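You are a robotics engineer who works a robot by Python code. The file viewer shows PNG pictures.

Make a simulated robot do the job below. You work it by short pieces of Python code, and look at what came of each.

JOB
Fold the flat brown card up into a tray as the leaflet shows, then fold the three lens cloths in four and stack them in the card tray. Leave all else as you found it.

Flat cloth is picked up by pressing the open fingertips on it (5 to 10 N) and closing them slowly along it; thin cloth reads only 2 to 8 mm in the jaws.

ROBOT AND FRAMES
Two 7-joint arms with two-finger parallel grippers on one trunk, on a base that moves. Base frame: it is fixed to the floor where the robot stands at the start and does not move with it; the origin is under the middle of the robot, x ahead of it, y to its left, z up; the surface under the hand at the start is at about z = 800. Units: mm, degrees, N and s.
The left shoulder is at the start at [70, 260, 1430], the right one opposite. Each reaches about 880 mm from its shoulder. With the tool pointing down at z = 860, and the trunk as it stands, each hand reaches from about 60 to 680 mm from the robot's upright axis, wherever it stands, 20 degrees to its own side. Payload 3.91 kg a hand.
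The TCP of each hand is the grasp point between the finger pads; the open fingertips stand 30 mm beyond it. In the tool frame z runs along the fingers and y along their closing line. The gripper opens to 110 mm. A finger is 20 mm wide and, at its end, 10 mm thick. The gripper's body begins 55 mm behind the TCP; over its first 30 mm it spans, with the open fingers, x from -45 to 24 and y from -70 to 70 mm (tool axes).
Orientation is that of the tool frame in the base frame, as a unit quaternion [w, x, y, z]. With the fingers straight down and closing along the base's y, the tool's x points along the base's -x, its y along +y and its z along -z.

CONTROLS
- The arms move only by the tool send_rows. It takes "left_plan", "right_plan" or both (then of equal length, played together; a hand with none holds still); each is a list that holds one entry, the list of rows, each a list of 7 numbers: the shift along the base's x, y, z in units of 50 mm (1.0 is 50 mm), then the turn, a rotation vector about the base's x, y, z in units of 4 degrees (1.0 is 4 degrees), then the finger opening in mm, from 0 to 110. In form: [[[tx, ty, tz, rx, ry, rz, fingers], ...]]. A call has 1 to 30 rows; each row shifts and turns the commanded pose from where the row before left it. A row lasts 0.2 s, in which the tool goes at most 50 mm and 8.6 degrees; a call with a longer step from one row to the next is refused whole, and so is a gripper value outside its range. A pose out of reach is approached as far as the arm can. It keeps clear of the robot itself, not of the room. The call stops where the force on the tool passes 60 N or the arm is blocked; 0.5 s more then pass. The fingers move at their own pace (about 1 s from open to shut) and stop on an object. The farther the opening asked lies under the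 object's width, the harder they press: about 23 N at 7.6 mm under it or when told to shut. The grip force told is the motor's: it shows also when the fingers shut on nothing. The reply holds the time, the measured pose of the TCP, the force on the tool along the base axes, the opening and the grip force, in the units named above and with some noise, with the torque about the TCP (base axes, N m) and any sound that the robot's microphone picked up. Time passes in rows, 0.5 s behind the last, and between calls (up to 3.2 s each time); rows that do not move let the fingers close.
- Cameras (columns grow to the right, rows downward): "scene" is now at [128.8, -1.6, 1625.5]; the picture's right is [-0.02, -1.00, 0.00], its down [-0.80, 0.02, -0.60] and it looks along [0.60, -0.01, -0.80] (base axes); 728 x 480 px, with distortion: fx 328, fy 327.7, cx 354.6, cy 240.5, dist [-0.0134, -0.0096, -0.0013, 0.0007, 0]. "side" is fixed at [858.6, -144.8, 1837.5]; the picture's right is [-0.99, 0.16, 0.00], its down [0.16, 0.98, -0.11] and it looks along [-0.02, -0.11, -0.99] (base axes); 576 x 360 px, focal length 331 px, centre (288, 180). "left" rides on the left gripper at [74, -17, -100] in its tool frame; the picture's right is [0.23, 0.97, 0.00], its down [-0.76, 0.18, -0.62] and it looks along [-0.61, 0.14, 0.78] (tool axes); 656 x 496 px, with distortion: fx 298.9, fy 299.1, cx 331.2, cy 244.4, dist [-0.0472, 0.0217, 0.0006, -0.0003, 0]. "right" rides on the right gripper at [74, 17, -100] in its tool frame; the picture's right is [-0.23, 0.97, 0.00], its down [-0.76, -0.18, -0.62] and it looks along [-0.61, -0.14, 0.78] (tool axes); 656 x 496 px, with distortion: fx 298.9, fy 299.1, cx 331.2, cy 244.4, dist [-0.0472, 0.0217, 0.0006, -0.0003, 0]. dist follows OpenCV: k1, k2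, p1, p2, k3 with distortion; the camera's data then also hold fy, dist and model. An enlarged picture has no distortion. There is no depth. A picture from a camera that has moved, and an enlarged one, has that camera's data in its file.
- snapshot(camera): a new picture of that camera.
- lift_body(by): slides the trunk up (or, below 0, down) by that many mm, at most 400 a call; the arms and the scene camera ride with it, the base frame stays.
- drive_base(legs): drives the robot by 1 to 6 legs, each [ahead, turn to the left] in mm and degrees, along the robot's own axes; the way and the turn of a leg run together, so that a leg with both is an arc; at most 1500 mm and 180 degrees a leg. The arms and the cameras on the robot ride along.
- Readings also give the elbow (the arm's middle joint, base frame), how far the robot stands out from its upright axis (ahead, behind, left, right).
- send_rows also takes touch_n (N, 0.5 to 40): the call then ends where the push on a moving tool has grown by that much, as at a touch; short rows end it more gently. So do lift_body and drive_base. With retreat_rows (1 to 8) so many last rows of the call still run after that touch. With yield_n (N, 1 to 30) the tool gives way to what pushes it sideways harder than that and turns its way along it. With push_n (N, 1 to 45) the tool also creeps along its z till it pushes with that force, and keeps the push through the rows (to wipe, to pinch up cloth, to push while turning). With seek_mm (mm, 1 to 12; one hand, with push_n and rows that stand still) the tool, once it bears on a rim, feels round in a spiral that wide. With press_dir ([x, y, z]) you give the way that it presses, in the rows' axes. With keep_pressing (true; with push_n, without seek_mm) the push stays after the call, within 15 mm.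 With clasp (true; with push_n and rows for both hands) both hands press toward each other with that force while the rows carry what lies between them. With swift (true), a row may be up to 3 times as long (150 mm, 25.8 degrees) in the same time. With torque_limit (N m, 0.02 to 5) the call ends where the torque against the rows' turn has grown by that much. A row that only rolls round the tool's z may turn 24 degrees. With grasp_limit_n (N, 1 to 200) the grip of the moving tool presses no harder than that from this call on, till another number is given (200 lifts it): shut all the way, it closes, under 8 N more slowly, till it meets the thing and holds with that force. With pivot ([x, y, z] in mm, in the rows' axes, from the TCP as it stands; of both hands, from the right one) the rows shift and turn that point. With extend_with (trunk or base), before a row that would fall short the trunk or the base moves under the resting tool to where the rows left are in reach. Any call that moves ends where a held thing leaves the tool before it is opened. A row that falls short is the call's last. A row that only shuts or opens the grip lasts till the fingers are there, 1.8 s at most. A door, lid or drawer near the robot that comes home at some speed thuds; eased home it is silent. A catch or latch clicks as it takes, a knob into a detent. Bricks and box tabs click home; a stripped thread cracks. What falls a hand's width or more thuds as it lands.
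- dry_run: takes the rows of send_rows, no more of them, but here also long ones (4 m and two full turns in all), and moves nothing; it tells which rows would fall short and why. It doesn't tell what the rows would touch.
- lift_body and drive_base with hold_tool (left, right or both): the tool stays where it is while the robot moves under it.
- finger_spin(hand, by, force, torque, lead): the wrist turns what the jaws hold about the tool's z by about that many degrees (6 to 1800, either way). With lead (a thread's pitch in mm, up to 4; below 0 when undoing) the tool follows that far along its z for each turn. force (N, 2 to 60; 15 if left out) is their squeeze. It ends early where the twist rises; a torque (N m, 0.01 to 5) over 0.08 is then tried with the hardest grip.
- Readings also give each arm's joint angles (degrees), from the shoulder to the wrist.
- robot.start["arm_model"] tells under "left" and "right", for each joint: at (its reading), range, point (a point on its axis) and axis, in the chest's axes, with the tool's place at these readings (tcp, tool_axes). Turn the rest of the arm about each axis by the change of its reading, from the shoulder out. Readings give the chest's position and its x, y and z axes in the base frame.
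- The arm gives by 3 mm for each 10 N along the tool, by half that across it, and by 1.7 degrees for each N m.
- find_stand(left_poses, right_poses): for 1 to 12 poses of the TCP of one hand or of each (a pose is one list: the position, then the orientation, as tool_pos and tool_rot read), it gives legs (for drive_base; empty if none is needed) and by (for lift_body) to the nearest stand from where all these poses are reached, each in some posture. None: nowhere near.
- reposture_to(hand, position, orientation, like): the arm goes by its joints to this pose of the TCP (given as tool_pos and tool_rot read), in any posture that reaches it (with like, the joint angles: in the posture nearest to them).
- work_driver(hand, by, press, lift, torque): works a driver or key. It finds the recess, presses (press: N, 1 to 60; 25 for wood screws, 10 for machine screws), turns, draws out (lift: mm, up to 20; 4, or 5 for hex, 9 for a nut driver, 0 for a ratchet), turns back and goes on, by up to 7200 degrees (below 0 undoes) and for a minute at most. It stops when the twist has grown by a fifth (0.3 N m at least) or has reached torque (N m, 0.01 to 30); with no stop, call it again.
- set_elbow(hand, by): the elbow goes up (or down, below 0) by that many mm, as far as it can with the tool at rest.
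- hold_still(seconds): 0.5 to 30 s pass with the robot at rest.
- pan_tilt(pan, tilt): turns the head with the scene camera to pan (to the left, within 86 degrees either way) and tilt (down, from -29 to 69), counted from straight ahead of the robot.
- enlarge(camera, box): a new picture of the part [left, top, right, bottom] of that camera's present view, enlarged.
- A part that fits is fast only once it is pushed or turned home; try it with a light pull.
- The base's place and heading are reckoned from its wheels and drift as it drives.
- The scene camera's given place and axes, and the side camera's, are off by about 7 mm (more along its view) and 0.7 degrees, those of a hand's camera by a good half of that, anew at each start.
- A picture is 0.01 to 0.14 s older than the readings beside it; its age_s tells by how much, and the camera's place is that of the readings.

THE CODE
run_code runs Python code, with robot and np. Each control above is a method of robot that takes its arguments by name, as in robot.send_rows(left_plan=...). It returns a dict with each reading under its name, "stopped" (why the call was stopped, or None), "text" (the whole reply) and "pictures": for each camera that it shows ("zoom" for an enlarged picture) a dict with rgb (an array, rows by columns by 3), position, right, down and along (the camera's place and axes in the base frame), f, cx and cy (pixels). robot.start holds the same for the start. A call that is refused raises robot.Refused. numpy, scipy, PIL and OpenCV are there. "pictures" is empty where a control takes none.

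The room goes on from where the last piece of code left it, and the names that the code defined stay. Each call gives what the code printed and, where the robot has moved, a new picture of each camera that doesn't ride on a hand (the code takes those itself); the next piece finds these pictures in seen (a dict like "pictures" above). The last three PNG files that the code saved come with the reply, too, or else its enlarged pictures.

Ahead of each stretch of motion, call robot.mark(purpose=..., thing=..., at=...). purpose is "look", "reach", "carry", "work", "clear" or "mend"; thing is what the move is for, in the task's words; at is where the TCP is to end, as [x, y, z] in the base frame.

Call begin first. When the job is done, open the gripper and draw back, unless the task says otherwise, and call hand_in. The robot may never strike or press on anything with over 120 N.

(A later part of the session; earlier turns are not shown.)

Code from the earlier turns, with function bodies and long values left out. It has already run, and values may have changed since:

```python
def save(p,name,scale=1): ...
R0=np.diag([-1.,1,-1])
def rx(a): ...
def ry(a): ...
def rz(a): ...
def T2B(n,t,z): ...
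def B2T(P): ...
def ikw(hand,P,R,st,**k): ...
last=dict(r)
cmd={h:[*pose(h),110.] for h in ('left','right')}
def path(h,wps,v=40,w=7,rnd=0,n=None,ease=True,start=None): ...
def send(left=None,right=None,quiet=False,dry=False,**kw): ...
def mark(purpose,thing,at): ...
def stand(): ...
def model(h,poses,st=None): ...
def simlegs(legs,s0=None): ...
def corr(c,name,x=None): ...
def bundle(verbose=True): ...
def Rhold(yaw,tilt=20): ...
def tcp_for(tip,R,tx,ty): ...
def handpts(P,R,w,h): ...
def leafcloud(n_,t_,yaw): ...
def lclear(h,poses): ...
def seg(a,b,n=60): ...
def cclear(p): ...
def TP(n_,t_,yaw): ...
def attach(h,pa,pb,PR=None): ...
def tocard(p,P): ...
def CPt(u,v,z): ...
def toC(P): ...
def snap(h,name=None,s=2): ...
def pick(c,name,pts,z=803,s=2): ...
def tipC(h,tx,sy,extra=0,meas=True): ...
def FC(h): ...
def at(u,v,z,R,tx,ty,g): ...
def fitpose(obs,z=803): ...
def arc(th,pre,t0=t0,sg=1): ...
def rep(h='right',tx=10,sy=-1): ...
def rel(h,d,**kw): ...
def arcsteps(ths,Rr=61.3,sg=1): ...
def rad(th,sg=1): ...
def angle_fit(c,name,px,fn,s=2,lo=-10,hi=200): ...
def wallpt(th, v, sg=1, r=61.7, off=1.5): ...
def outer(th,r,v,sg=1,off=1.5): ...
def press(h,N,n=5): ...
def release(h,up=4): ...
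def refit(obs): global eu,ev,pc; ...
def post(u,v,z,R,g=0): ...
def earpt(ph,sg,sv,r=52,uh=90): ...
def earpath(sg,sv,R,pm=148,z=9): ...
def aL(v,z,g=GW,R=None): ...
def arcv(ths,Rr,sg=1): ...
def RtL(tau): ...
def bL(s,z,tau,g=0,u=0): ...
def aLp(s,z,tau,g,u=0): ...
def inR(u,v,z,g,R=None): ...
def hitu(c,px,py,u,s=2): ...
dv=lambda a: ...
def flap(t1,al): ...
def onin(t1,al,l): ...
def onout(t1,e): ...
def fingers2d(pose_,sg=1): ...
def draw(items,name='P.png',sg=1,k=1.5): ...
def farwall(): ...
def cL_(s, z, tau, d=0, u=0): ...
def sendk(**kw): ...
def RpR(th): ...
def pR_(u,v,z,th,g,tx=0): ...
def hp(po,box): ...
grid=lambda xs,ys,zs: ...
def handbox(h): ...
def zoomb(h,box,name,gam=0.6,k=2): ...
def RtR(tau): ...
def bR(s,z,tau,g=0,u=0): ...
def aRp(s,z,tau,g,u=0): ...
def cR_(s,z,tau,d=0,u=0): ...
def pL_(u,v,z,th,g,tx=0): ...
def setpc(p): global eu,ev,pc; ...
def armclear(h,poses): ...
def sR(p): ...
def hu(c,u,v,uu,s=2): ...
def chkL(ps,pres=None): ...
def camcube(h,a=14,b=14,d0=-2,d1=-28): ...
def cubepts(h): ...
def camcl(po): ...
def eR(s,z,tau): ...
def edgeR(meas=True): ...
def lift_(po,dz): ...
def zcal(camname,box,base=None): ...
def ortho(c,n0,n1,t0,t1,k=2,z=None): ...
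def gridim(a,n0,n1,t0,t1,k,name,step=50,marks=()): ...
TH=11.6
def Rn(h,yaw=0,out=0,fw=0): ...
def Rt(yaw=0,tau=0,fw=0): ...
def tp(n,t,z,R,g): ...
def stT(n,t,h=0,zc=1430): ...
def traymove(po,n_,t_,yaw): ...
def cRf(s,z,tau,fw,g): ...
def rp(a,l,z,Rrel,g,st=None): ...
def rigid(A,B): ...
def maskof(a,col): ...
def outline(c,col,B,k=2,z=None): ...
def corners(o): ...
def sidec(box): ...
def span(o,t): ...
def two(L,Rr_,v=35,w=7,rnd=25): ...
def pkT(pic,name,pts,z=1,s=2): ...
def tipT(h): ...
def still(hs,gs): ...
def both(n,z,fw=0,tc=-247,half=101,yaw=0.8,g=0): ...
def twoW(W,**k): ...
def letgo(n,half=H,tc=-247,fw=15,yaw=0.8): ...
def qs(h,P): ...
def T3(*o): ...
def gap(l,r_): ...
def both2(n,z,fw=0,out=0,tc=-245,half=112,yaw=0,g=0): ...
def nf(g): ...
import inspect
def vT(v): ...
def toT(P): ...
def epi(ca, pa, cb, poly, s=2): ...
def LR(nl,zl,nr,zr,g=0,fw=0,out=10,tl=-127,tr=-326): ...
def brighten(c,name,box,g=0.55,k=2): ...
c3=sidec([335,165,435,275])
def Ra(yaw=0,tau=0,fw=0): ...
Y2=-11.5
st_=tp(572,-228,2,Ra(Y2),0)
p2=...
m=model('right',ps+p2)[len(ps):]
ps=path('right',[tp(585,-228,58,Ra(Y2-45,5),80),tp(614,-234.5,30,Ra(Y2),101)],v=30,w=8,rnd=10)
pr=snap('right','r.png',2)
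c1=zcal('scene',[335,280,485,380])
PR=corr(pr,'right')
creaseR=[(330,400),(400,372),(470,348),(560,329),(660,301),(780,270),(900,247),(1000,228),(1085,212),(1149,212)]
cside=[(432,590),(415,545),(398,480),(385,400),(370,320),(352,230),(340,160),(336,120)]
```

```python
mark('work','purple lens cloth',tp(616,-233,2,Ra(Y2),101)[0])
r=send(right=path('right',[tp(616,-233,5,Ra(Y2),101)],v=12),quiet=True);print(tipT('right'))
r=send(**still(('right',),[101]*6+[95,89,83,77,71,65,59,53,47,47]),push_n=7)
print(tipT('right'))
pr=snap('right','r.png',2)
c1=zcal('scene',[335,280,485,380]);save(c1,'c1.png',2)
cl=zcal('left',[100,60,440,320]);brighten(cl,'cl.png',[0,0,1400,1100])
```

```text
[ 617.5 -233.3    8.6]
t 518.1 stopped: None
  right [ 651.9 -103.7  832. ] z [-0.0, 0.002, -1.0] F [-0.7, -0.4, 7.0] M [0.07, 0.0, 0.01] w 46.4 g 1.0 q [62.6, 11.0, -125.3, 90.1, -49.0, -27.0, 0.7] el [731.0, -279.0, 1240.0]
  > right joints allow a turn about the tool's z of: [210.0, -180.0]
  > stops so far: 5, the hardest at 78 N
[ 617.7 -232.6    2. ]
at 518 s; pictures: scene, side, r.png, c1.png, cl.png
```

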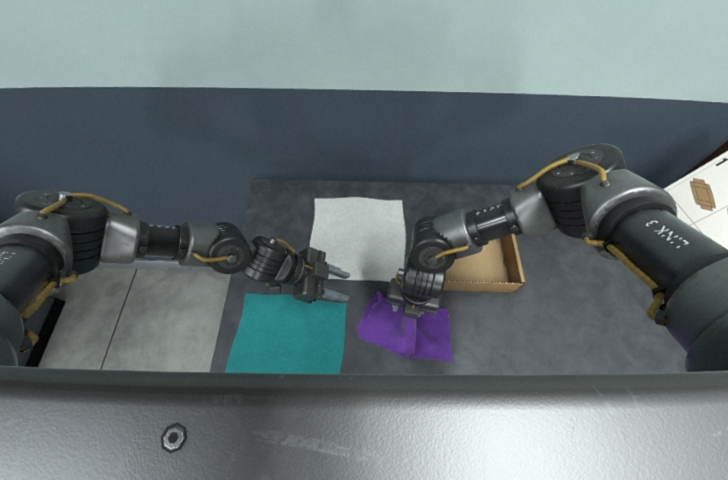

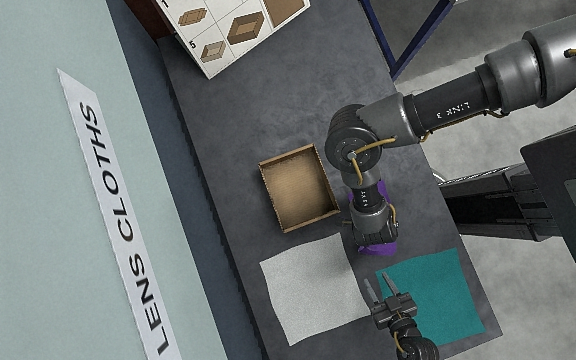

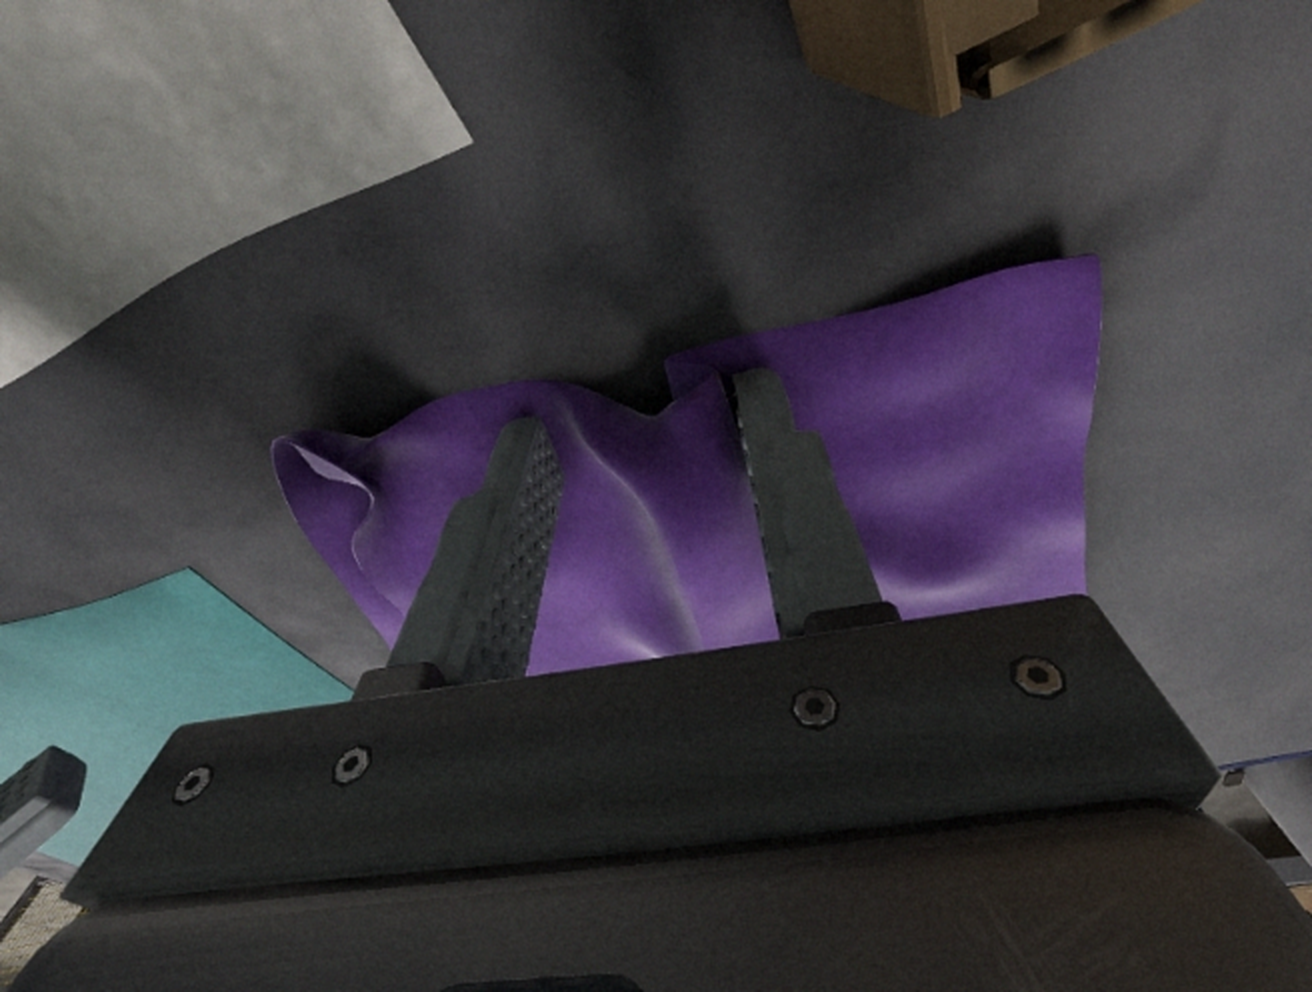

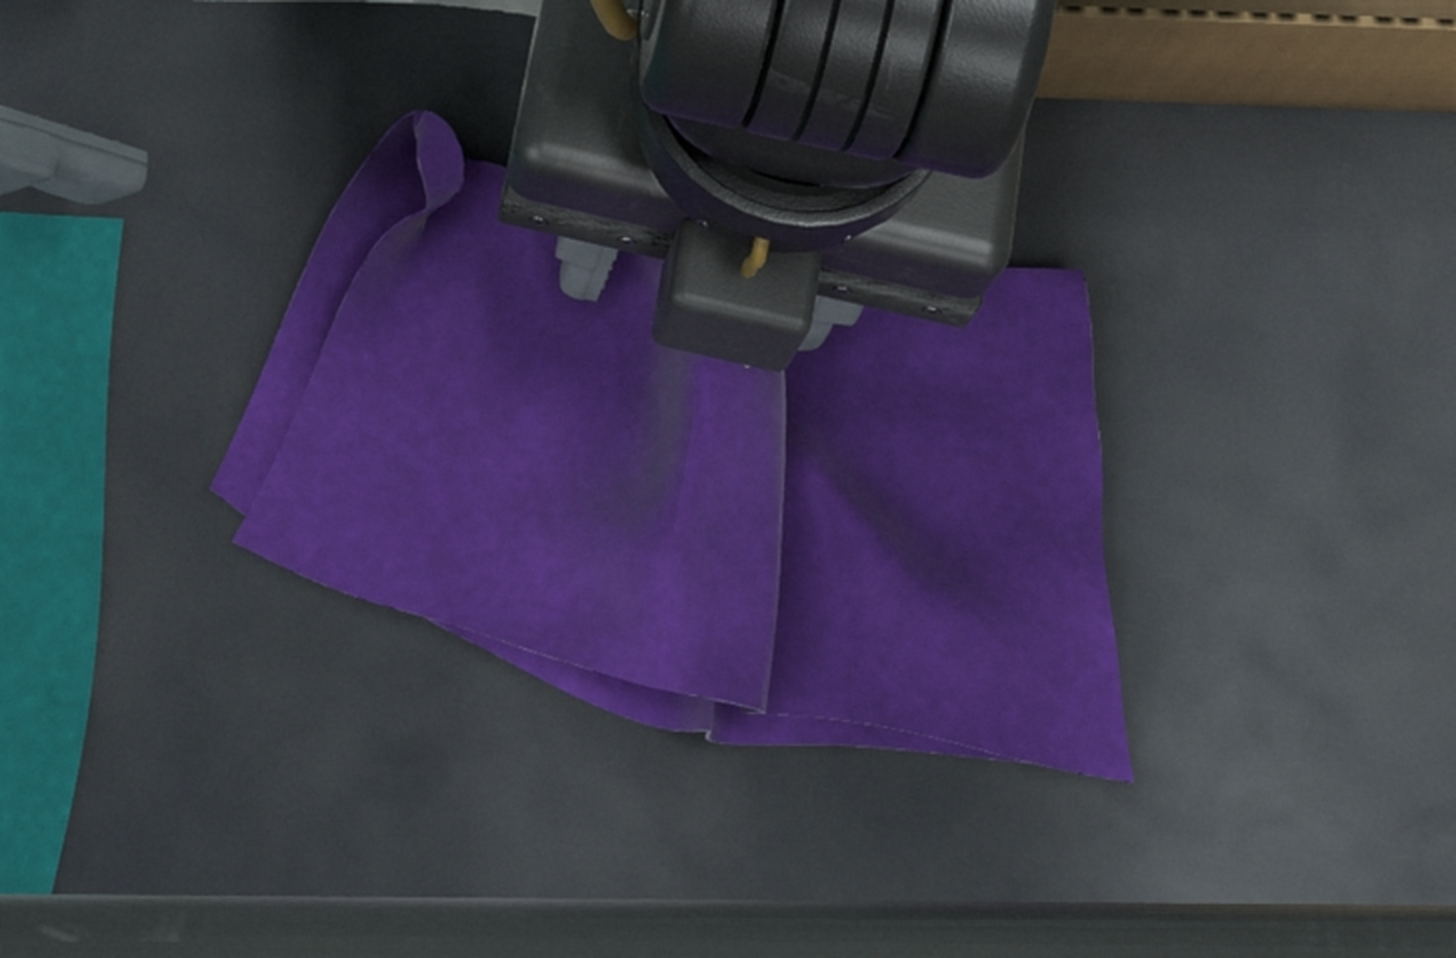

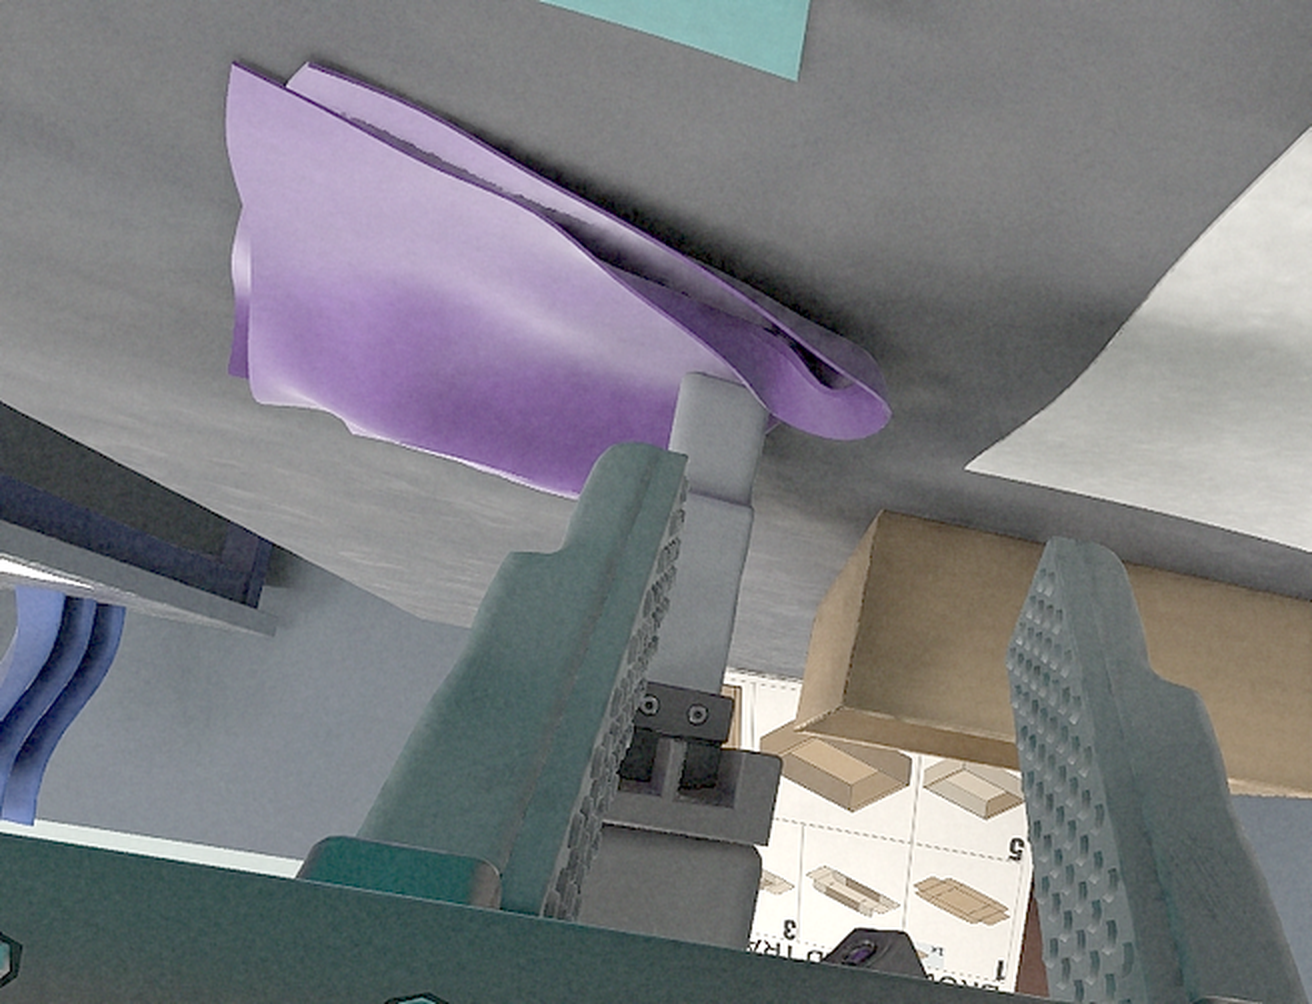

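```python
mark('mend','purple lens cloth',cmd['right'][0])
cmd['right'][2]=47
r=send(**still(('right',),[47,55,63,71,79,87,95,100,103,103]),push_n=7)
print(tipT('right'))
pr=snap('right','r.png',2)
c1=zcal('scene',[335,280,485,380]);save(c1,'c1.png',2)
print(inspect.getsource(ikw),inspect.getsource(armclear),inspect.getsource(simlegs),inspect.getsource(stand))
```

```text
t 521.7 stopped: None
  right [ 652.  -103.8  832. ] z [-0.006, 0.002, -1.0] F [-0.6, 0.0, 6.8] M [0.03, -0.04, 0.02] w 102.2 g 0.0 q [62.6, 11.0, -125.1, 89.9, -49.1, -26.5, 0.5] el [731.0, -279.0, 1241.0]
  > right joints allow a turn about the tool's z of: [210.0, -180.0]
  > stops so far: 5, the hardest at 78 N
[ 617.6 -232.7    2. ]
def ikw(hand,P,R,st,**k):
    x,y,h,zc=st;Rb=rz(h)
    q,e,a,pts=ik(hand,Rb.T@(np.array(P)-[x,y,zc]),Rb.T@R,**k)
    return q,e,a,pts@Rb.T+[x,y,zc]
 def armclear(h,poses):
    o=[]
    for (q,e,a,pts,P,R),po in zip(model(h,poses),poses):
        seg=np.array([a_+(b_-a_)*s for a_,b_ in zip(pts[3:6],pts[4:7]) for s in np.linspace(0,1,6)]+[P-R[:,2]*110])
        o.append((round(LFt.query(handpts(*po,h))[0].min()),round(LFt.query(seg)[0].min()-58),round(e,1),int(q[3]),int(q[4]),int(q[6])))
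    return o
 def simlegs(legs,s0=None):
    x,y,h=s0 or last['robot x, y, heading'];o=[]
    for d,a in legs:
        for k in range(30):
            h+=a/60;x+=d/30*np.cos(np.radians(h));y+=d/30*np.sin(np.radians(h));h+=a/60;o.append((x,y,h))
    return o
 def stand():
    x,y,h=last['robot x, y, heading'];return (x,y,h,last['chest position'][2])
at 522 s; pictures: scene, side, r.png, c1.png
```

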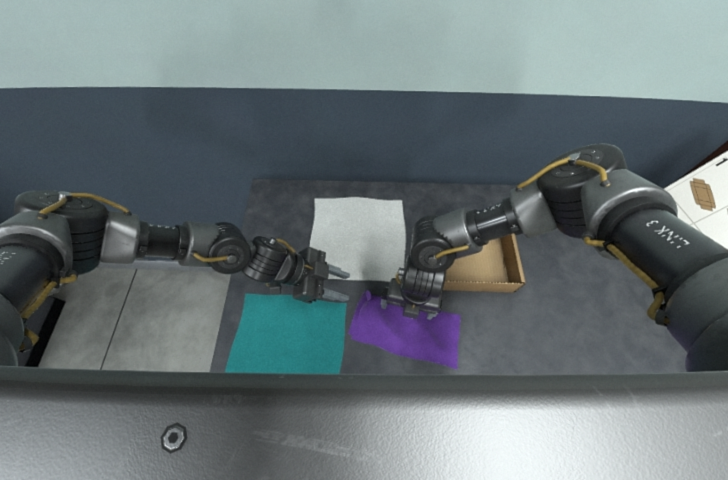

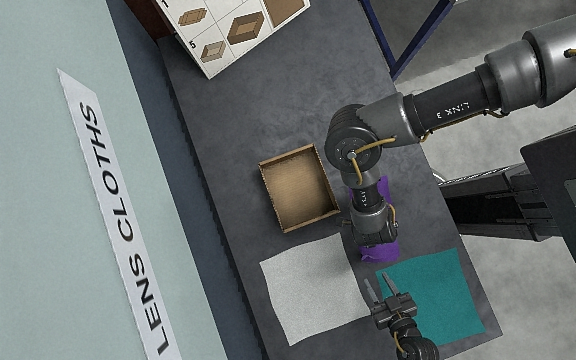

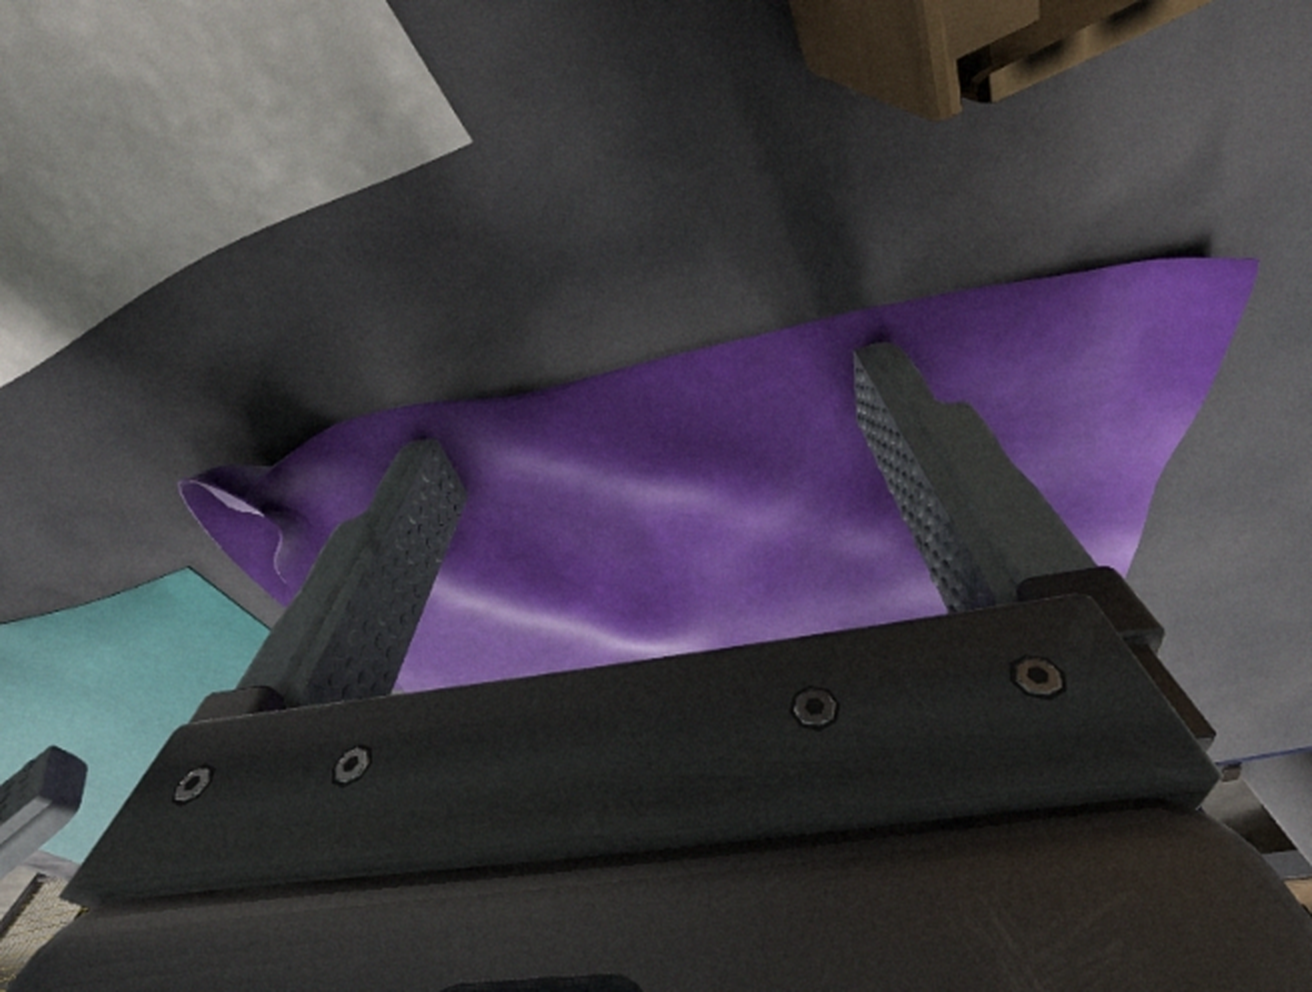

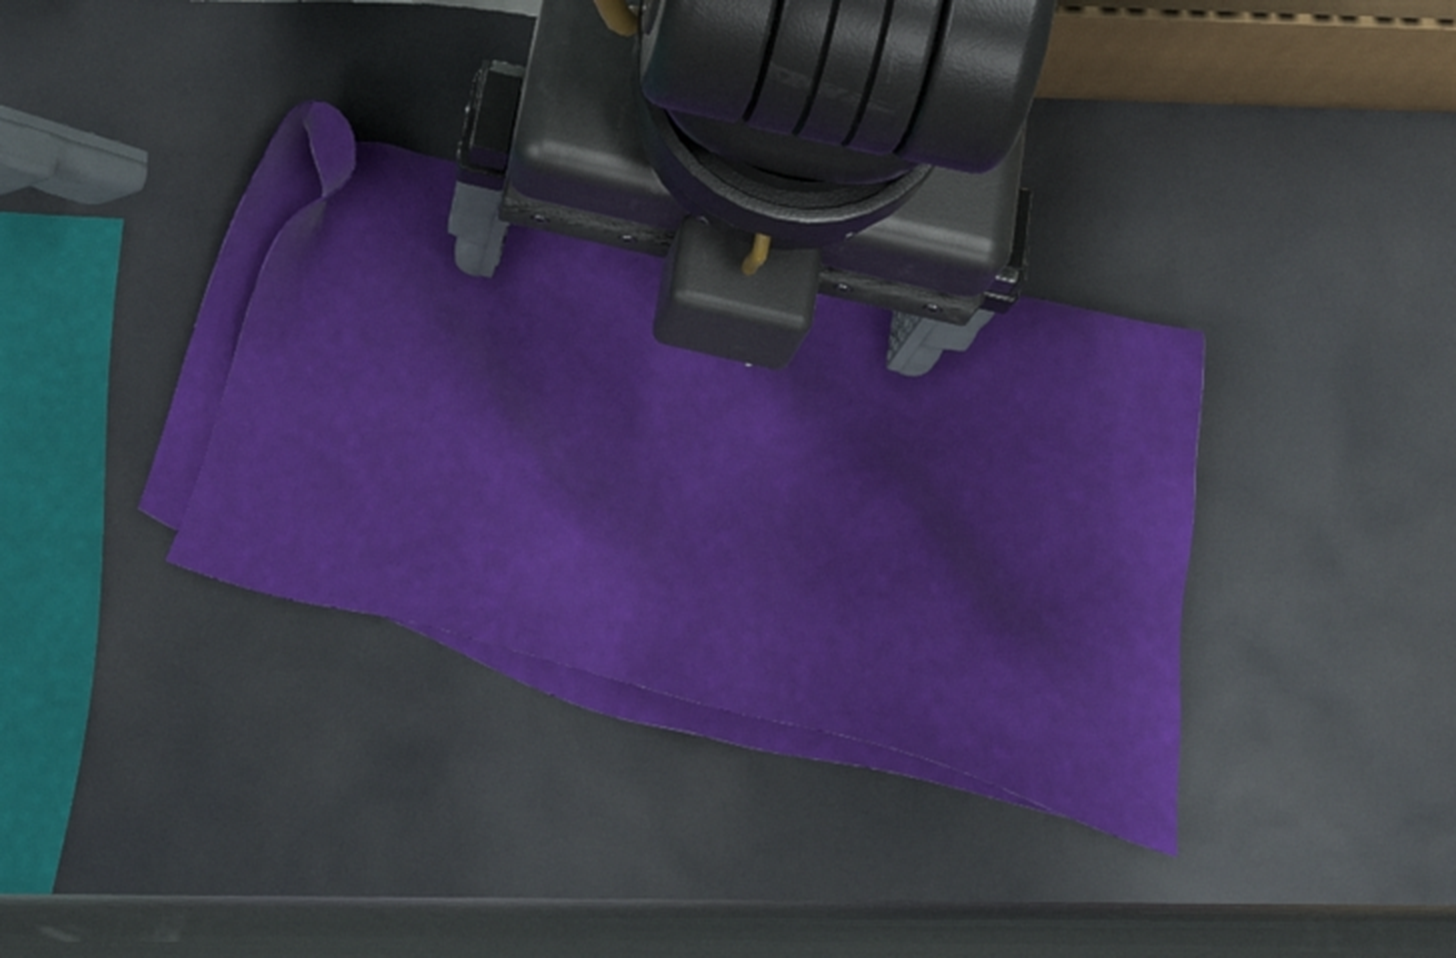

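```python
cl=zcal('left',[250,105,360,195]);brighten(cl,'cl.png',[0,0,1400,1100])
cr=zcal('right',[70,205,190,305]);brighten(cr,'cr.png',[0,0,1400,1100])
def fa(n,t,z,yaw=0,tau=0,g=0,lam=11,hs=46,gl=None):
    """fore-aft pair: left hand near (camera toward the robot), right hand far"""
    d=np.array([np.cos(np.radians(yaw)),np.sin(np.radians(yaw))])*hs
    RL_=rz(TH+yaw)@rx(tau)@ry(-lam)@R0;RR_=rz(TH+yaw)@rx(tau)@ry(lam)@rz(180)@R0
    return tp(n-d[0],t-d[1],z,RL_,g if gl is None else gl),tp(n+d[0],t+d[1],z,RR_,g)
def fa2(n,t,z,yaw=0,tau=0,g=0,lam=11,hs=46):
    """right hand near, left hand far"""
    a,b=fa(n,t,z,yaw,tau,g,lam,hs);return b,a
print('gap',gap(*fa(570,-230,2)),gap(*fa(570,-230,2,lam=8)),gap(*fa(570,-230,2,lam=14)))
keys=[(572,-228,2,-11,0),(572,-228,110,-11,0),(660,-260,180,-5,0),(760,-320,180,0,0),(760,-322,100,0,0),(760,-433,8,0,0),(760,-450,75,0,0)]
def test(st,f=fa,keys=keys,**k):
    out=[]
    for hi,h in enumerate(('left','right')):
        q=np.array(last[h+'_joint angles']);row=[]
        for ky in keys:
            P,R,g=f(*ky,**k)[hi];q,e,a,pts=ikw(h,P,R,st,q0=q);row.append((round(e),round(a),int(q[3]),int(q[4]),int(q[6])))
        out.append(row)
    return out
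for name,st in [('now',stand()),('now-150',stT(257,-122,1.5,1280)),('t-200',stT(257,-200)),('t-270',stT(257,-270)),('t-270 low',stT(257,-270,0,1370))]:
    for f in (fa,fa2):
        o=test(st,f);print(name,f.__name__);print('  L',o[0]);print('  R',o[1])
```

```text
gap 30 19 41
now fa
  L [(0, 0, 80, 2, 62), (0, 0, 99, 2, 60), (0, 0, 92, 3, 55), (22, 5, 72, 0, 59), (19, 5, 55, -26, 84), (97, 17, 45, -18, 92), (91, 19, 53, -24, 96)]
  R [(0, 0, 83, -49, -6), (0, 0, 103, -58, 7), (0, 0, 96, -62, -6), (0, 0, 72, -59, -29), (0, 0, 59, -54, -34), (0, 0, 36, -41, -44), (0, 0, 56, -45, -42)]
now fa2
  L [(3, 1, 41, -38, -110), (1, 0, 50, -83, -28), (18, 5, 47, -80, -26), (61, 16, 40, -63, -25), (69, 18, 31, -52, -85), (146, 28, 34, -36, -84), (135, 30, 38, -45, -68)]
  R [(0, 0, 104, 16, 66), (0, 0, 124, 13, 71), (1, 0, 128, 8, 39), (0, 0, 117, 13, 8), (0, 0, 106, 13, 4), (0, 0, 90, -1, -9), (0, 0, 102, -2, -12)]
now-150 fa
  L [(0, 0, 105, 16, 53), (29, 9, 117, 0, 57), (43, 12, 105, 0, 54), (34, 9, 86, 35, 35), (32, 6, 80, 26, 40), (73, 19, 62, -30, 98), (83, 23, 71, -26, 94)]
  R [(0, 0, 109, -60, 12), (0, 0, 122, -65, 23), (0, 0, 109, -69, 2), (0, 0, 84, -68, -25), (0, 0, 80, -63, -26), (0, 0, 70, -54, -40), (0, 0, 77, -59, -40)]
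now-150 fa2
  L [(0, 0, 62, -79, -16), (0, 0, 77, -83, -4), (11, 3, 60, -81, -12), (51, 14, 52, -61, -8), (56, 15, 46, -63, -16), (112, 28, 41, -58, -37), (114, 29, 48, -58, -21)]
  R [(0, 0, 131, 26, 70), (37, 5, 143, 83, 82), (57, 11, 143, 83, 52), (31, 15, 142, 83, 25), (20, 7, 125, 0, 10), (0, 0, 114, 3, -11), (11, 4, 121, 0, -13)]
t-200 fa
  L [(0, 0, 93, 3, 59), (0, 0, 112, 3, 56), (0, 0, 107, 5, 50), (0, 0, 81, 6, 48), (0, 0, 68, 5, 48), (46, 9, 41, -19, 87), (42, 9, 51, -26, 91)]
  R [(0, 0, 73, -53, -3), (0, 0, 93, -62, 10), (0, 0, 87, -65, -3), (0, 0, 63, -62, -27), (0, 0, 49, -56, -32), (0, 0, 30, -44, -39), (0, 0, 54, -47, -36)]
t-200 fa2
  L [(0, 0, 61, -40, -6), (0, 0, 83, -44, 2), (0, 0, 70, -47, 0), (28, 8, 41, -56, -15), (40, 11, 36, -48, -16), (102, 20, 28, -33, -100), (91, 21, 32, -46, -84)]
  R [(0, 0, 96, 17, 70), (0, 0, 115, 15, 74), (2, 1, 120, 0, 51), (0, 0, 111, 2, 24), (0, 0, 101, 2, 24), (0, 0, 89, -7, 13), (0, 0, 101, -9, 8)]
t-270 fa
  L [(0, 0, 101, 0, 56), (0, 0, 120, 0, 51), (0, 0, 116, 4, 44), (0, 0, 93, 5, 43), (0, 0, 81, 5, 43), (9, 2, 37, -19, 80), (6, 1, 49, -25, 84)]
  R [(0, 0, 61, -55, -3), (0, 0, 83, -64, 10), (0, 0, 77, -68, -3), (0, 0, 53, -64, -26), (0, 0, 36, -56, -29), (0, 0, 18, -46, -37), (0, 0, 51, -49, -32)]
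t-270 fa2
  L [(0, 0, 73, -37, -7), (0, 0, 94, -41, 1), (0, 0, 82, -44, 0), (4, 1, 42, -49, -11), (15, 4, 35, -42, -11), (76, 18, 30, -41, -21), (66, 17, 32, -53, -27)]
  R [(0, 0, 86, 17, 73), (0, 0, 105, 16, 76), (2, 1, 112, 0, 59), (0, 0, 105, 0, 35), (0, 0, 95, 0, 36), (0, 0, 87, -7, 28), (0, 0, 100, -9, 22)]
t-270 low fa
  L [(0, 0, 112, 17, 43), (0, 0, 129, 14, 48), (21, 7, 123, 0, 44), (7, 2, 99, 0, 45), (0, 0, 90, 0, 46), (0, 0, 51, -7, 64), (6, 2, 63, -14, 69)]
  R [(0, 0, 74, -60, 4), (0, 0, 91, -69, 17), (0, 0, 83, -72, 0), (0, 0, 61, -69, -24), (0, 0, 50, -63, -27), (0, 0, 45, -54, -36), (0, 0, 61, -58, -32)]
t-270 low fa2
  L [(0, 0, 86, -40, -2), (0, 0, 102, -44, 5), (0, 0, 89, -47, 2), (0, 0, 51, -42, -2), (7, 2, 40, -47, -11), (61, 15, 33, -49, -22), (55, 15, 37, -58, -23)]
  R [(0, 0, 97, 18, 74), (7, 2, 113, 0, 82), (24, 8, 119, 0, 58), (14, 4, 112, 0, 34), (0, 0, 103, 0, 35), (0, 0, 98, -4, 22), (0, 0, 109, -4, 17)]
at 522 s; pictures: cl.png, cr.png
```

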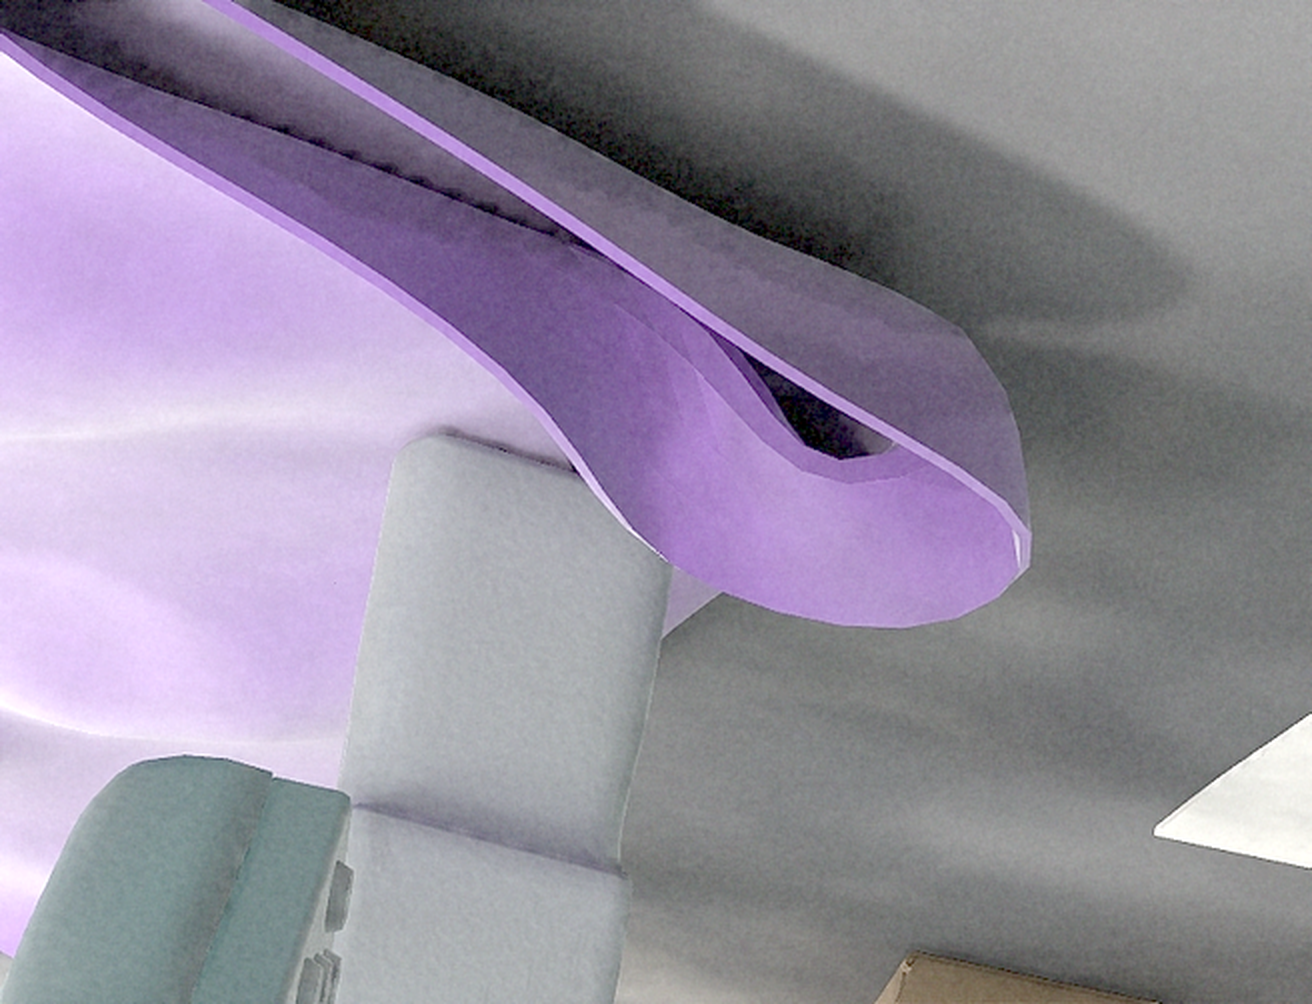

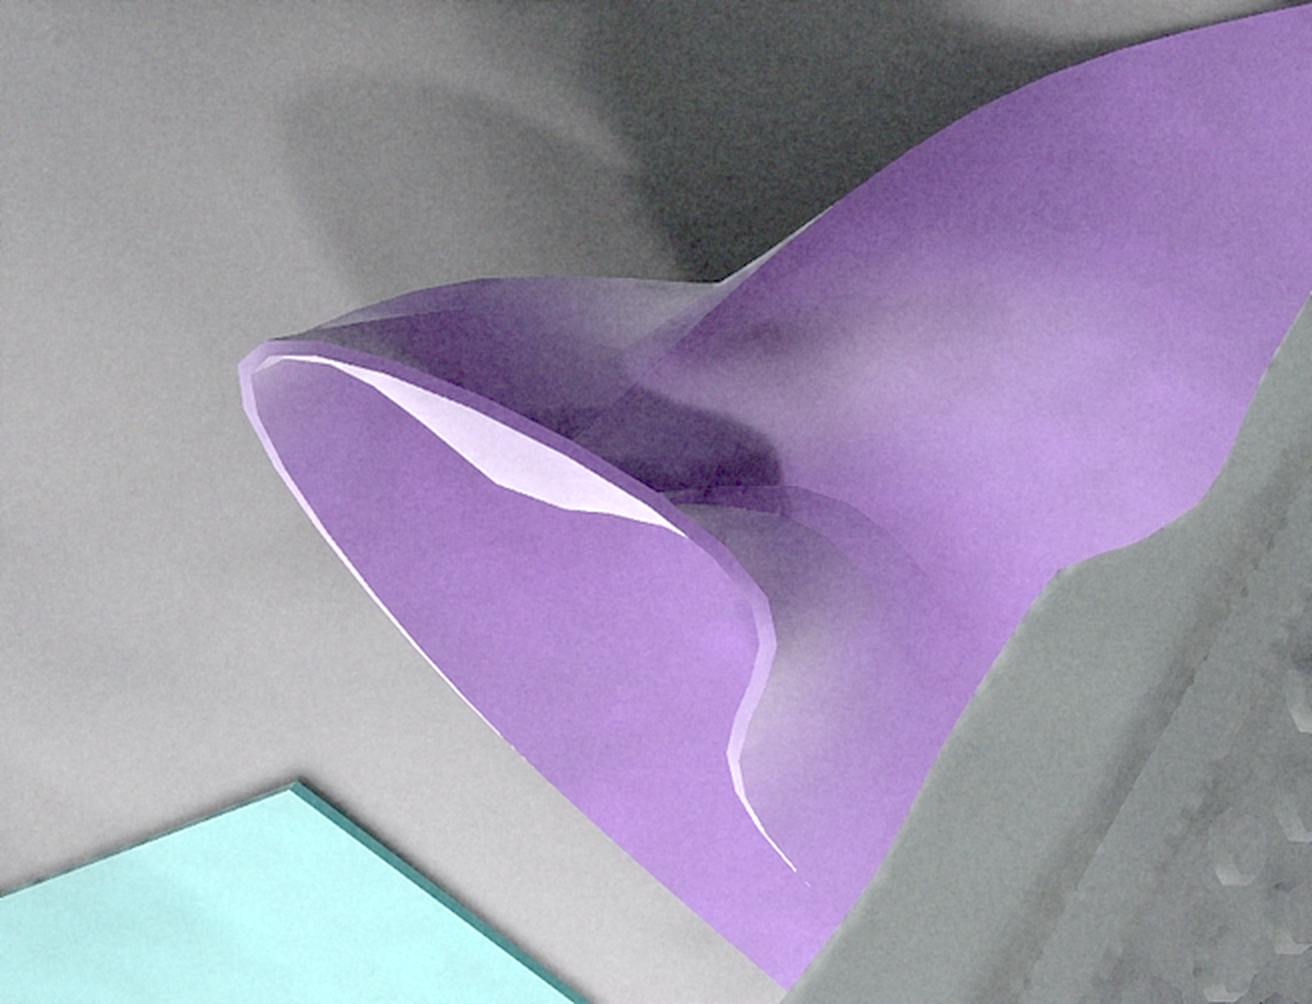

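```python
def best(h,P,R,st,q0):
    b=None
    for q in (q0,np.array([60,15,-115,90,-50,-30,q0[6]]),np.array([45,10,-70,90,10,-80,q0[6]])):
        q,e,a,pts=ikw(h,P,R,st,q0=q)
        if b is None or e+a*4<b[1]+b[2]*4-0.3: b=(q,e,a)
        if b[1]+b[2]*4<0.5: break
    return b
def seq(st,poses,q0=None):
    out=[]
    for hi,h in enumerate(('left','right')):
        q=np.array([55,10,-115,90,-40,-30,70.]) if q0 is None else q0[hi];row=[]
        for pp in poses:
            q,e,a=best(h,pp[hi][0],pp[hi][1],st,q);row.append((round(e+a*3),int(q[3])))
        out.append(row)
    return out
FAk=[fa(572,-228,2,-11),fa(572,-228,110,-11),fa(660,-280,178,-5),fa(760,-322,178),fa(760,-322,100),fa(760,-430,8,0,-8),fa(760,-445,75,0,-8)]
TE=[both2(508,2,0,0,57,100,-3.5),both2(490,128,0,0,30,100,-3),both2(474,110,0,0,-240,100,0),both2(588,6,15,0,-245,100,0)]
WH=[both2(817,2,0,14,-102,100,0),both2(790,128,0,14,-120,100,0)]
import time;t0=time.time()
for n_,t_,h_,z_ in [(257,-260,0,1430),(257,-290,0,1430),(285,-260,0,1430),(285,-290,0,1430),(285,-230,0,1430),(310,-260,0,1430),(310,-230,0,1430),(285,-230,-8,1430),(285,-290,8,1430)]:
    st=stT(n_,t_,h_,z_);print((n_,t_,h_,z_))
    for nm,K in (('FA',FAk),('TE',TE),('WH',WH)):
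        o=seq(st,K);print('   ',nm,'L',o[0],'R',o[1])
print(time.time()-t0)
```

```text
(257, -260, 0, 1430)
    FA L [(0, 99), (0, 119), (0, 112), (0, 90), (0, 79), (0, 39), (0, 54)] R [(0, 66), (0, 87), (0, 85), (0, 62), (0, 47), (0, 19), (0, 42)]
    TE L [(0, 103), (0, 129), (0, 127), (0, 84)] R [(20, 56), (0, 83), (0, 124), (0, 85)]
    WH L [(0, 48), (0, 83)] R [(4, 10), (0, 70)]
(257, -290, 0, 1430)
    FA L [(0, 101), (0, 122), (0, 116), (0, 95), (0, 84), (0, 49), (0, 62)] R [(0, 61), (0, 83), (0, 81), (0, 58), (0, 39), (0, 18), (0, 47)]
    TE L [(0, 101), (0, 127), (0, 129), (0, 86)] R [(47, 56), (16, 80), (0, 121), (0, 82)]
    WH L [(0, 47), (0, 82)] R [(18, 12), (0, 65)]
(285, -260, 0, 1430)
    FA L [(0, 101), (0, 121), (1, 116), (0, 95), (0, 85), (0, 48), (0, 61)] R [(0, 71), (0, 92), (0, 91), (0, 70), (0, 57), (0, 36), (0, 58)]
    TE L [(0, 106), (0, 132), (0, 129), (0, 89)] R [(15, 57), (0, 85), (0, 126), (0, 89)]
    WH L [(0, 58), (0, 89)] R [(0, 25), (0, 74)]
(285, -290, 0, 1430)
    FA L [(0, 104), (0, 124), (2, 119), (0, 100), (0, 89), (0, 56), (0, 68)] R [(0, 66), (0, 87), (0, 87), (0, 67), (0, 53), (0, 26), (0, 54)]
    TE L [(0, 103), (0, 129), (0, 132), (0, 91)] R [(42, 58), (11, 81), (0, 123), (0, 86)]
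    WH L [(0, 57), (0, 89)] R [(0, 14), (0, 71)]
(285, -230, 0, 1430)
    FA L [(0, 98), (0, 118), (0, 111), (0, 90), (0, 79), (10, 39), (7, 51)] R [(0, 76), (0, 96), (0, 94), (0, 74), (0, 61), (0, 40), (0, 61)]
    TE L [(0, 108), (0, 134), (0, 126), (0, 86)] R [(0, 53), (0, 89), (0, 129), (0, 90)]
    WH L [(0, 58), (0, 89)] R [(0, 33), (0, 76)]
(310, -260, 0, 1430)
    FA L [(0, 103), (0, 123), (5, 118), (0, 99), (0, 88), (0, 53), (0, 66)] R [(0, 75), (0, 96), (0, 96), (0, 77), (0, 65), (0, 49), (0, 68)]
    TE L [(0, 107), (0, 134), (0, 131), (0, 93)] R [(10, 58), (0, 87), (0, 128), (0, 93)]
    WH L [(0, 65), (0, 95)] R [(0, 36), (0, 77)]
(310, -230, 0, 1430)
    FA L [(0, 100), (0, 119), (3, 114), (0, 94), (0, 83), (1, 42), (0, 55)] R [(0, 80), (0, 100), (0, 99), (0, 80), (0, 69), (0, 52), (0, 70)]
    TE L [(0, 110), (0, 136), (0, 128), (0, 90)] R [(0, 54), (0, 90), (0, 130), (0, 93)]
    WH L [(0, 66), (0, 95)] R [(0, 43), (0, 81)]
(285, -230, -8, 1430)
    FA L [(0, 102), (0, 121), (6, 117), (0, 98), (0, 87), (0, 50), (0, 63)] R [(0, 68), (0, 89), (0, 86), (0, 62), (0, 45), (0, 19), (0, 46)]
    TE L [(0, 110), (0, 136), (0, 130), (0, 93)] R [(8, 58), (0, 88), (0, 125), (0, 85)]
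    WH L [(0, 69), (0, 97)] R [(6, 15), (0, 63)]
(285, -290, 8, 1430)
    FA L [(0, 100), (0, 121), (0, 114), (0, 92), (0, 81), (0, 44), (0, 58)] R [(0, 74), (0, 95), (0, 96), (0, 78), (0, 66), (0, 52), (0, 70)]
    TE L [(0, 100), (0, 126), (0, 128), (0, 84)] R [(18, 55), (0, 83), (0, 126), (0, 92)]
    WH L [(0, 43), (0, 80)] R [(0, 36), (0, 77)]
9.984761953353882
at 522 s; pictures: none, as the robot has not moved
```

```python
from scipy.optimize import least_squares
x0,y0,h0=last['robot x, y, heading'];tgt=T2B(303,-246,0)
def legs_of(v): return [[v[0],50],[v[1],0],[60,-50-(h0-TH)],[v[2],0]]
def res(v):
    o=simlegs(legs_of(v))[-1];return [o[0]-tgt[0],o[1]-tgt[1],(v[0]+70)*0.01]
v=least_squares(res,[-70,-120,80]).x;LEGS=[[round(a,0),round(b,1)] for a,b in legs_of(v)];print(LEGS)
tr=simlegs(LEGS)
def coln(s): return max(B2T(np.array([s[0],s[1],0])+rz(s[2])@np.array([a,b,0]))[0] for a,b in [(-45,110),(-45,-110)])
print('column n max',round(max(coln(s) for s in tr)),'axis n min',round(min(B2T(np.array([s[0],s[1],0]))[0] for s in tr)),'leg dist',round(min(np.linalg.norm(B2T(np.array([s[0],s[1],0]))[:2]-[357,172]) for s in tr)),B2T(np.array([tr[-1][0],tr[-1][1],0])).round(),tr[-1][2])
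def before(p,s1,s0=(x0,y0,h0)):
    Rz=rz(s0[2]-s1[2]);return (Rz@(p[0]-[s1[0],s1[1],0])+[s0[0],s0[1],0],Rz@p[1],p[2])
HV=fa(575,-229,95,-10,0,69,15,46)
HB=[before(p,tr[-1]) for p in HV];print([toT(p[0]+p[1]@[0,0,30]).round() for p in HB])
Lw=[tp(590,-30,105,Rn('left',15,30),55),tp(490,-55,105,rz(TH-25)@rx(-8)@ry(-12)@R0,69),HB[0]]
Rw=[tp(617,-232,30,Ra(Y2),100),tp(600,-200,85,Ra(Y2,0,7),85),HB[1]]
pl_=two(Lw,Rw,v=35,w=7,rnd=20)
print(len(pl_['left']),[gap(a,b) for a,b in zip(pl_['left'],pl_['right'])])
d_=send(**pl_,dry=True)
for h in ('left','right'):
    m=model(h,pl_[h]);print(h,[x[0].round() for x in m[::4]],m[-1][0].round(),round(max(x[1] for x in m),1))
```

```text
[[np.float64(-70.0), 50], [np.float64(-152.0), 0], [60, -51.5], [np.float64(148.0), 0]]
column n max 257 axis n min 102 leg dist 312 [ 302. -246.    0.] 11.60000000000002
[array([484., -91.,  95.]), array([ 575., -105.,   95.])]
15 [116, 119, 122, 124, 116, 107, 98, 89, 81, 75, 68, 56, 47, 44, 45]
left hand would fall short: row 12, 13, 14, 15 (row 12: joint 5, 7 at its end (1 is at the shoulder); short by 6.0 mm and 3.0 degrees; another posture of the arm reaches the last pose; with extend_with the robot looks for a place from which the rows are in reach)
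left [array([  54.,   30., -112.,   93.,  -12.,   -2.,   45.]), array([  57.,   34., -114.,  119.,  -25.,  -40.,   74.]), array([  56.,   23., -114.,  124.,  -48.,  -57.,  127.]), array([ 40.,  13., -99., 119., -83., -65., 171.])] [ 33.  11. -95. 113. -83. -73. 171.] 28.2
right [array([  63.,   11., -125.,   91.,  -50.,  -27.,    1.]), array([  68.,   11., -122.,   99.,  -56.,  -23.,    9.]), array([  70.,    7., -118.,   99.,  -60.,  -16.,   13.]), array([  69.,   -0., -116.,   92.,  -62.,   -9.,   12.])] [  69.   -3. -116.   89.  -62.   -6.   12.] 0.0
at 522 s; pictures: scene, side
```

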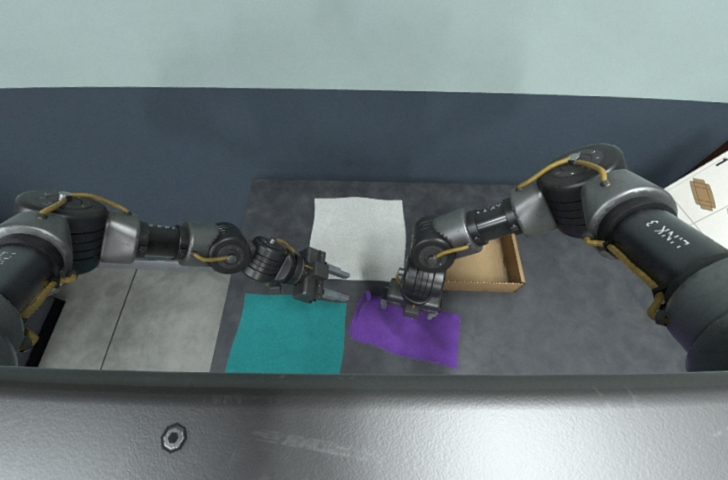

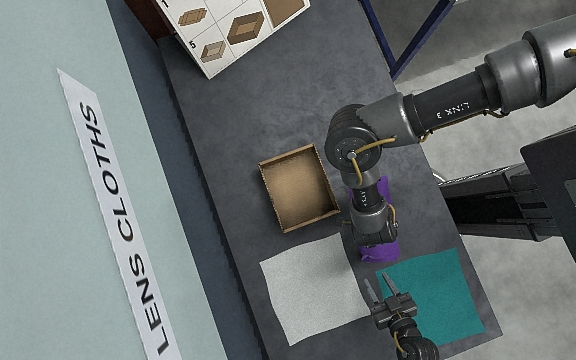

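```python
def manifold(h,P,R,st):
    sols=[]
    for q3 in range(-140,41,20):
        for q5 in (-60,0,60):
            q0=np.array([45,10,q3,100,q5,-70 if q3>-90 else -30,80.])
            q,e,a,pts=ikw(h,P,R,st,q0=q0,w=0.003)
            if e<0.3 and a<0.1 and not any(np.abs(q-s[0]).max()<12 for s in sols): sols.append((q,pts[3][2]))
    return sorted(sols,key=lambda s:s[0][2])
ST2=stT(302,-246)
for nm,k in [('pinch',fa(575,-229,2,-10,0,0,14,40)),('pinch yaw-30',fa(545,-245,2,-30,0,0,14,42)),('lift',fa(575,-229,110,-10,0,0,14,40)),('high',fa(680,-280,178,-5,0,0,14,40)),('over',fa(760,-322,178,0,0,0,14,40)),('down',fa(760,-430,8,0,-8,0,14,40))]:
    print(nm)
    for q,ez in manifold('left',k[0][0],k[0][1],ST2): print('    ',q.round(),round(ez))
```

```text
pinch
     [ 10.  15. -90. 101.  31. -82.  50.] 1062
     [ 13.  17. -87. 102.   1. -83.  77.] 1068
     [ 17.  15. -85. 100. -37. -82. 112.] 1074
pinch yaw-30
     [  27.   13. -100.  102.  -47.  -74.  118.] 1095
     [ 22.  16. -95. 103. -37. -76. 102.] 1085
     [ 16.  19. -91. 104. -17. -78.  78.] 1076
     [  9.  19. -89. 104.  13. -78.  47.] 1066
lift
     [  37.    9. -122.  119.   61. -105.   54.] 1117
     [  31.   13. -113.  120.   47. -104.   57.] 1102
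     [  24.   16. -101.  121.   29. -103.   62.] 1086
     [  17.   17.  -90.  121.   14. -102.   67.] 1074
     [   9.   16.  -78.  121.   -4. -102.   72.] 1063
     [   2.   14.  -66.  121.  -20. -102.   77.] 1056
     [  -4.    9.  -55.  120.  -38. -103.   82.] 1052
     [  -9.    4.  -45.  120.  -53. -104.   86.] 1052
     [ -13.   -2.  -36.  119.  -68. -106.   90.] 1057
high
     [  30.    4.  -87.  113.   42. -114.   43.] 1102
     [  25.    4.  -79.  113.   30. -113.   47.] 1087
     [  19.    3.  -71.  114.   16. -113.   51.] 1075
     [  14.    1.  -63.  114.    3. -112.   56.] 1066
     [   7.   -4.  -51.  114.  -19. -113.   63.] 1060
     [   3.   -9.  -42.  113.  -34. -114.   68.] 1061
over
     [  32.   -7.  -78.   93.   51. -111.   28.] 1117
     [  29.   -6.  -72.   95.   39. -109.   35.] 1107
     [  24.   -7.  -63.   96.   18. -108.   46.] 1095
     [  21.   -9.  -56.   96.    3. -107.   54.] 1090
     [  18.  -11.  -50.   96.  -13. -108.   63.] 1087
     [  16.  -13.  -44.   96.  -27. -108.   70.] 1087
     [  14.  -17.  -36.   94.  -44. -110.   80.] 1091
     [  13.  -21.  -29.   92.  -59. -112.   88.] 1098
down
     [ 40. -22. -88.  40. -39. -47. 124.] 1172
     [ 31. -19. -72.  45. -25. -59.  98.] 1138
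     [ 28. -20. -67.  47. -16. -62.  85.] 1128
     [ 22. -21. -60.  48.  -1. -64.  65.] 1118
at 522 s; pictures: none, as the robot has not moved
```

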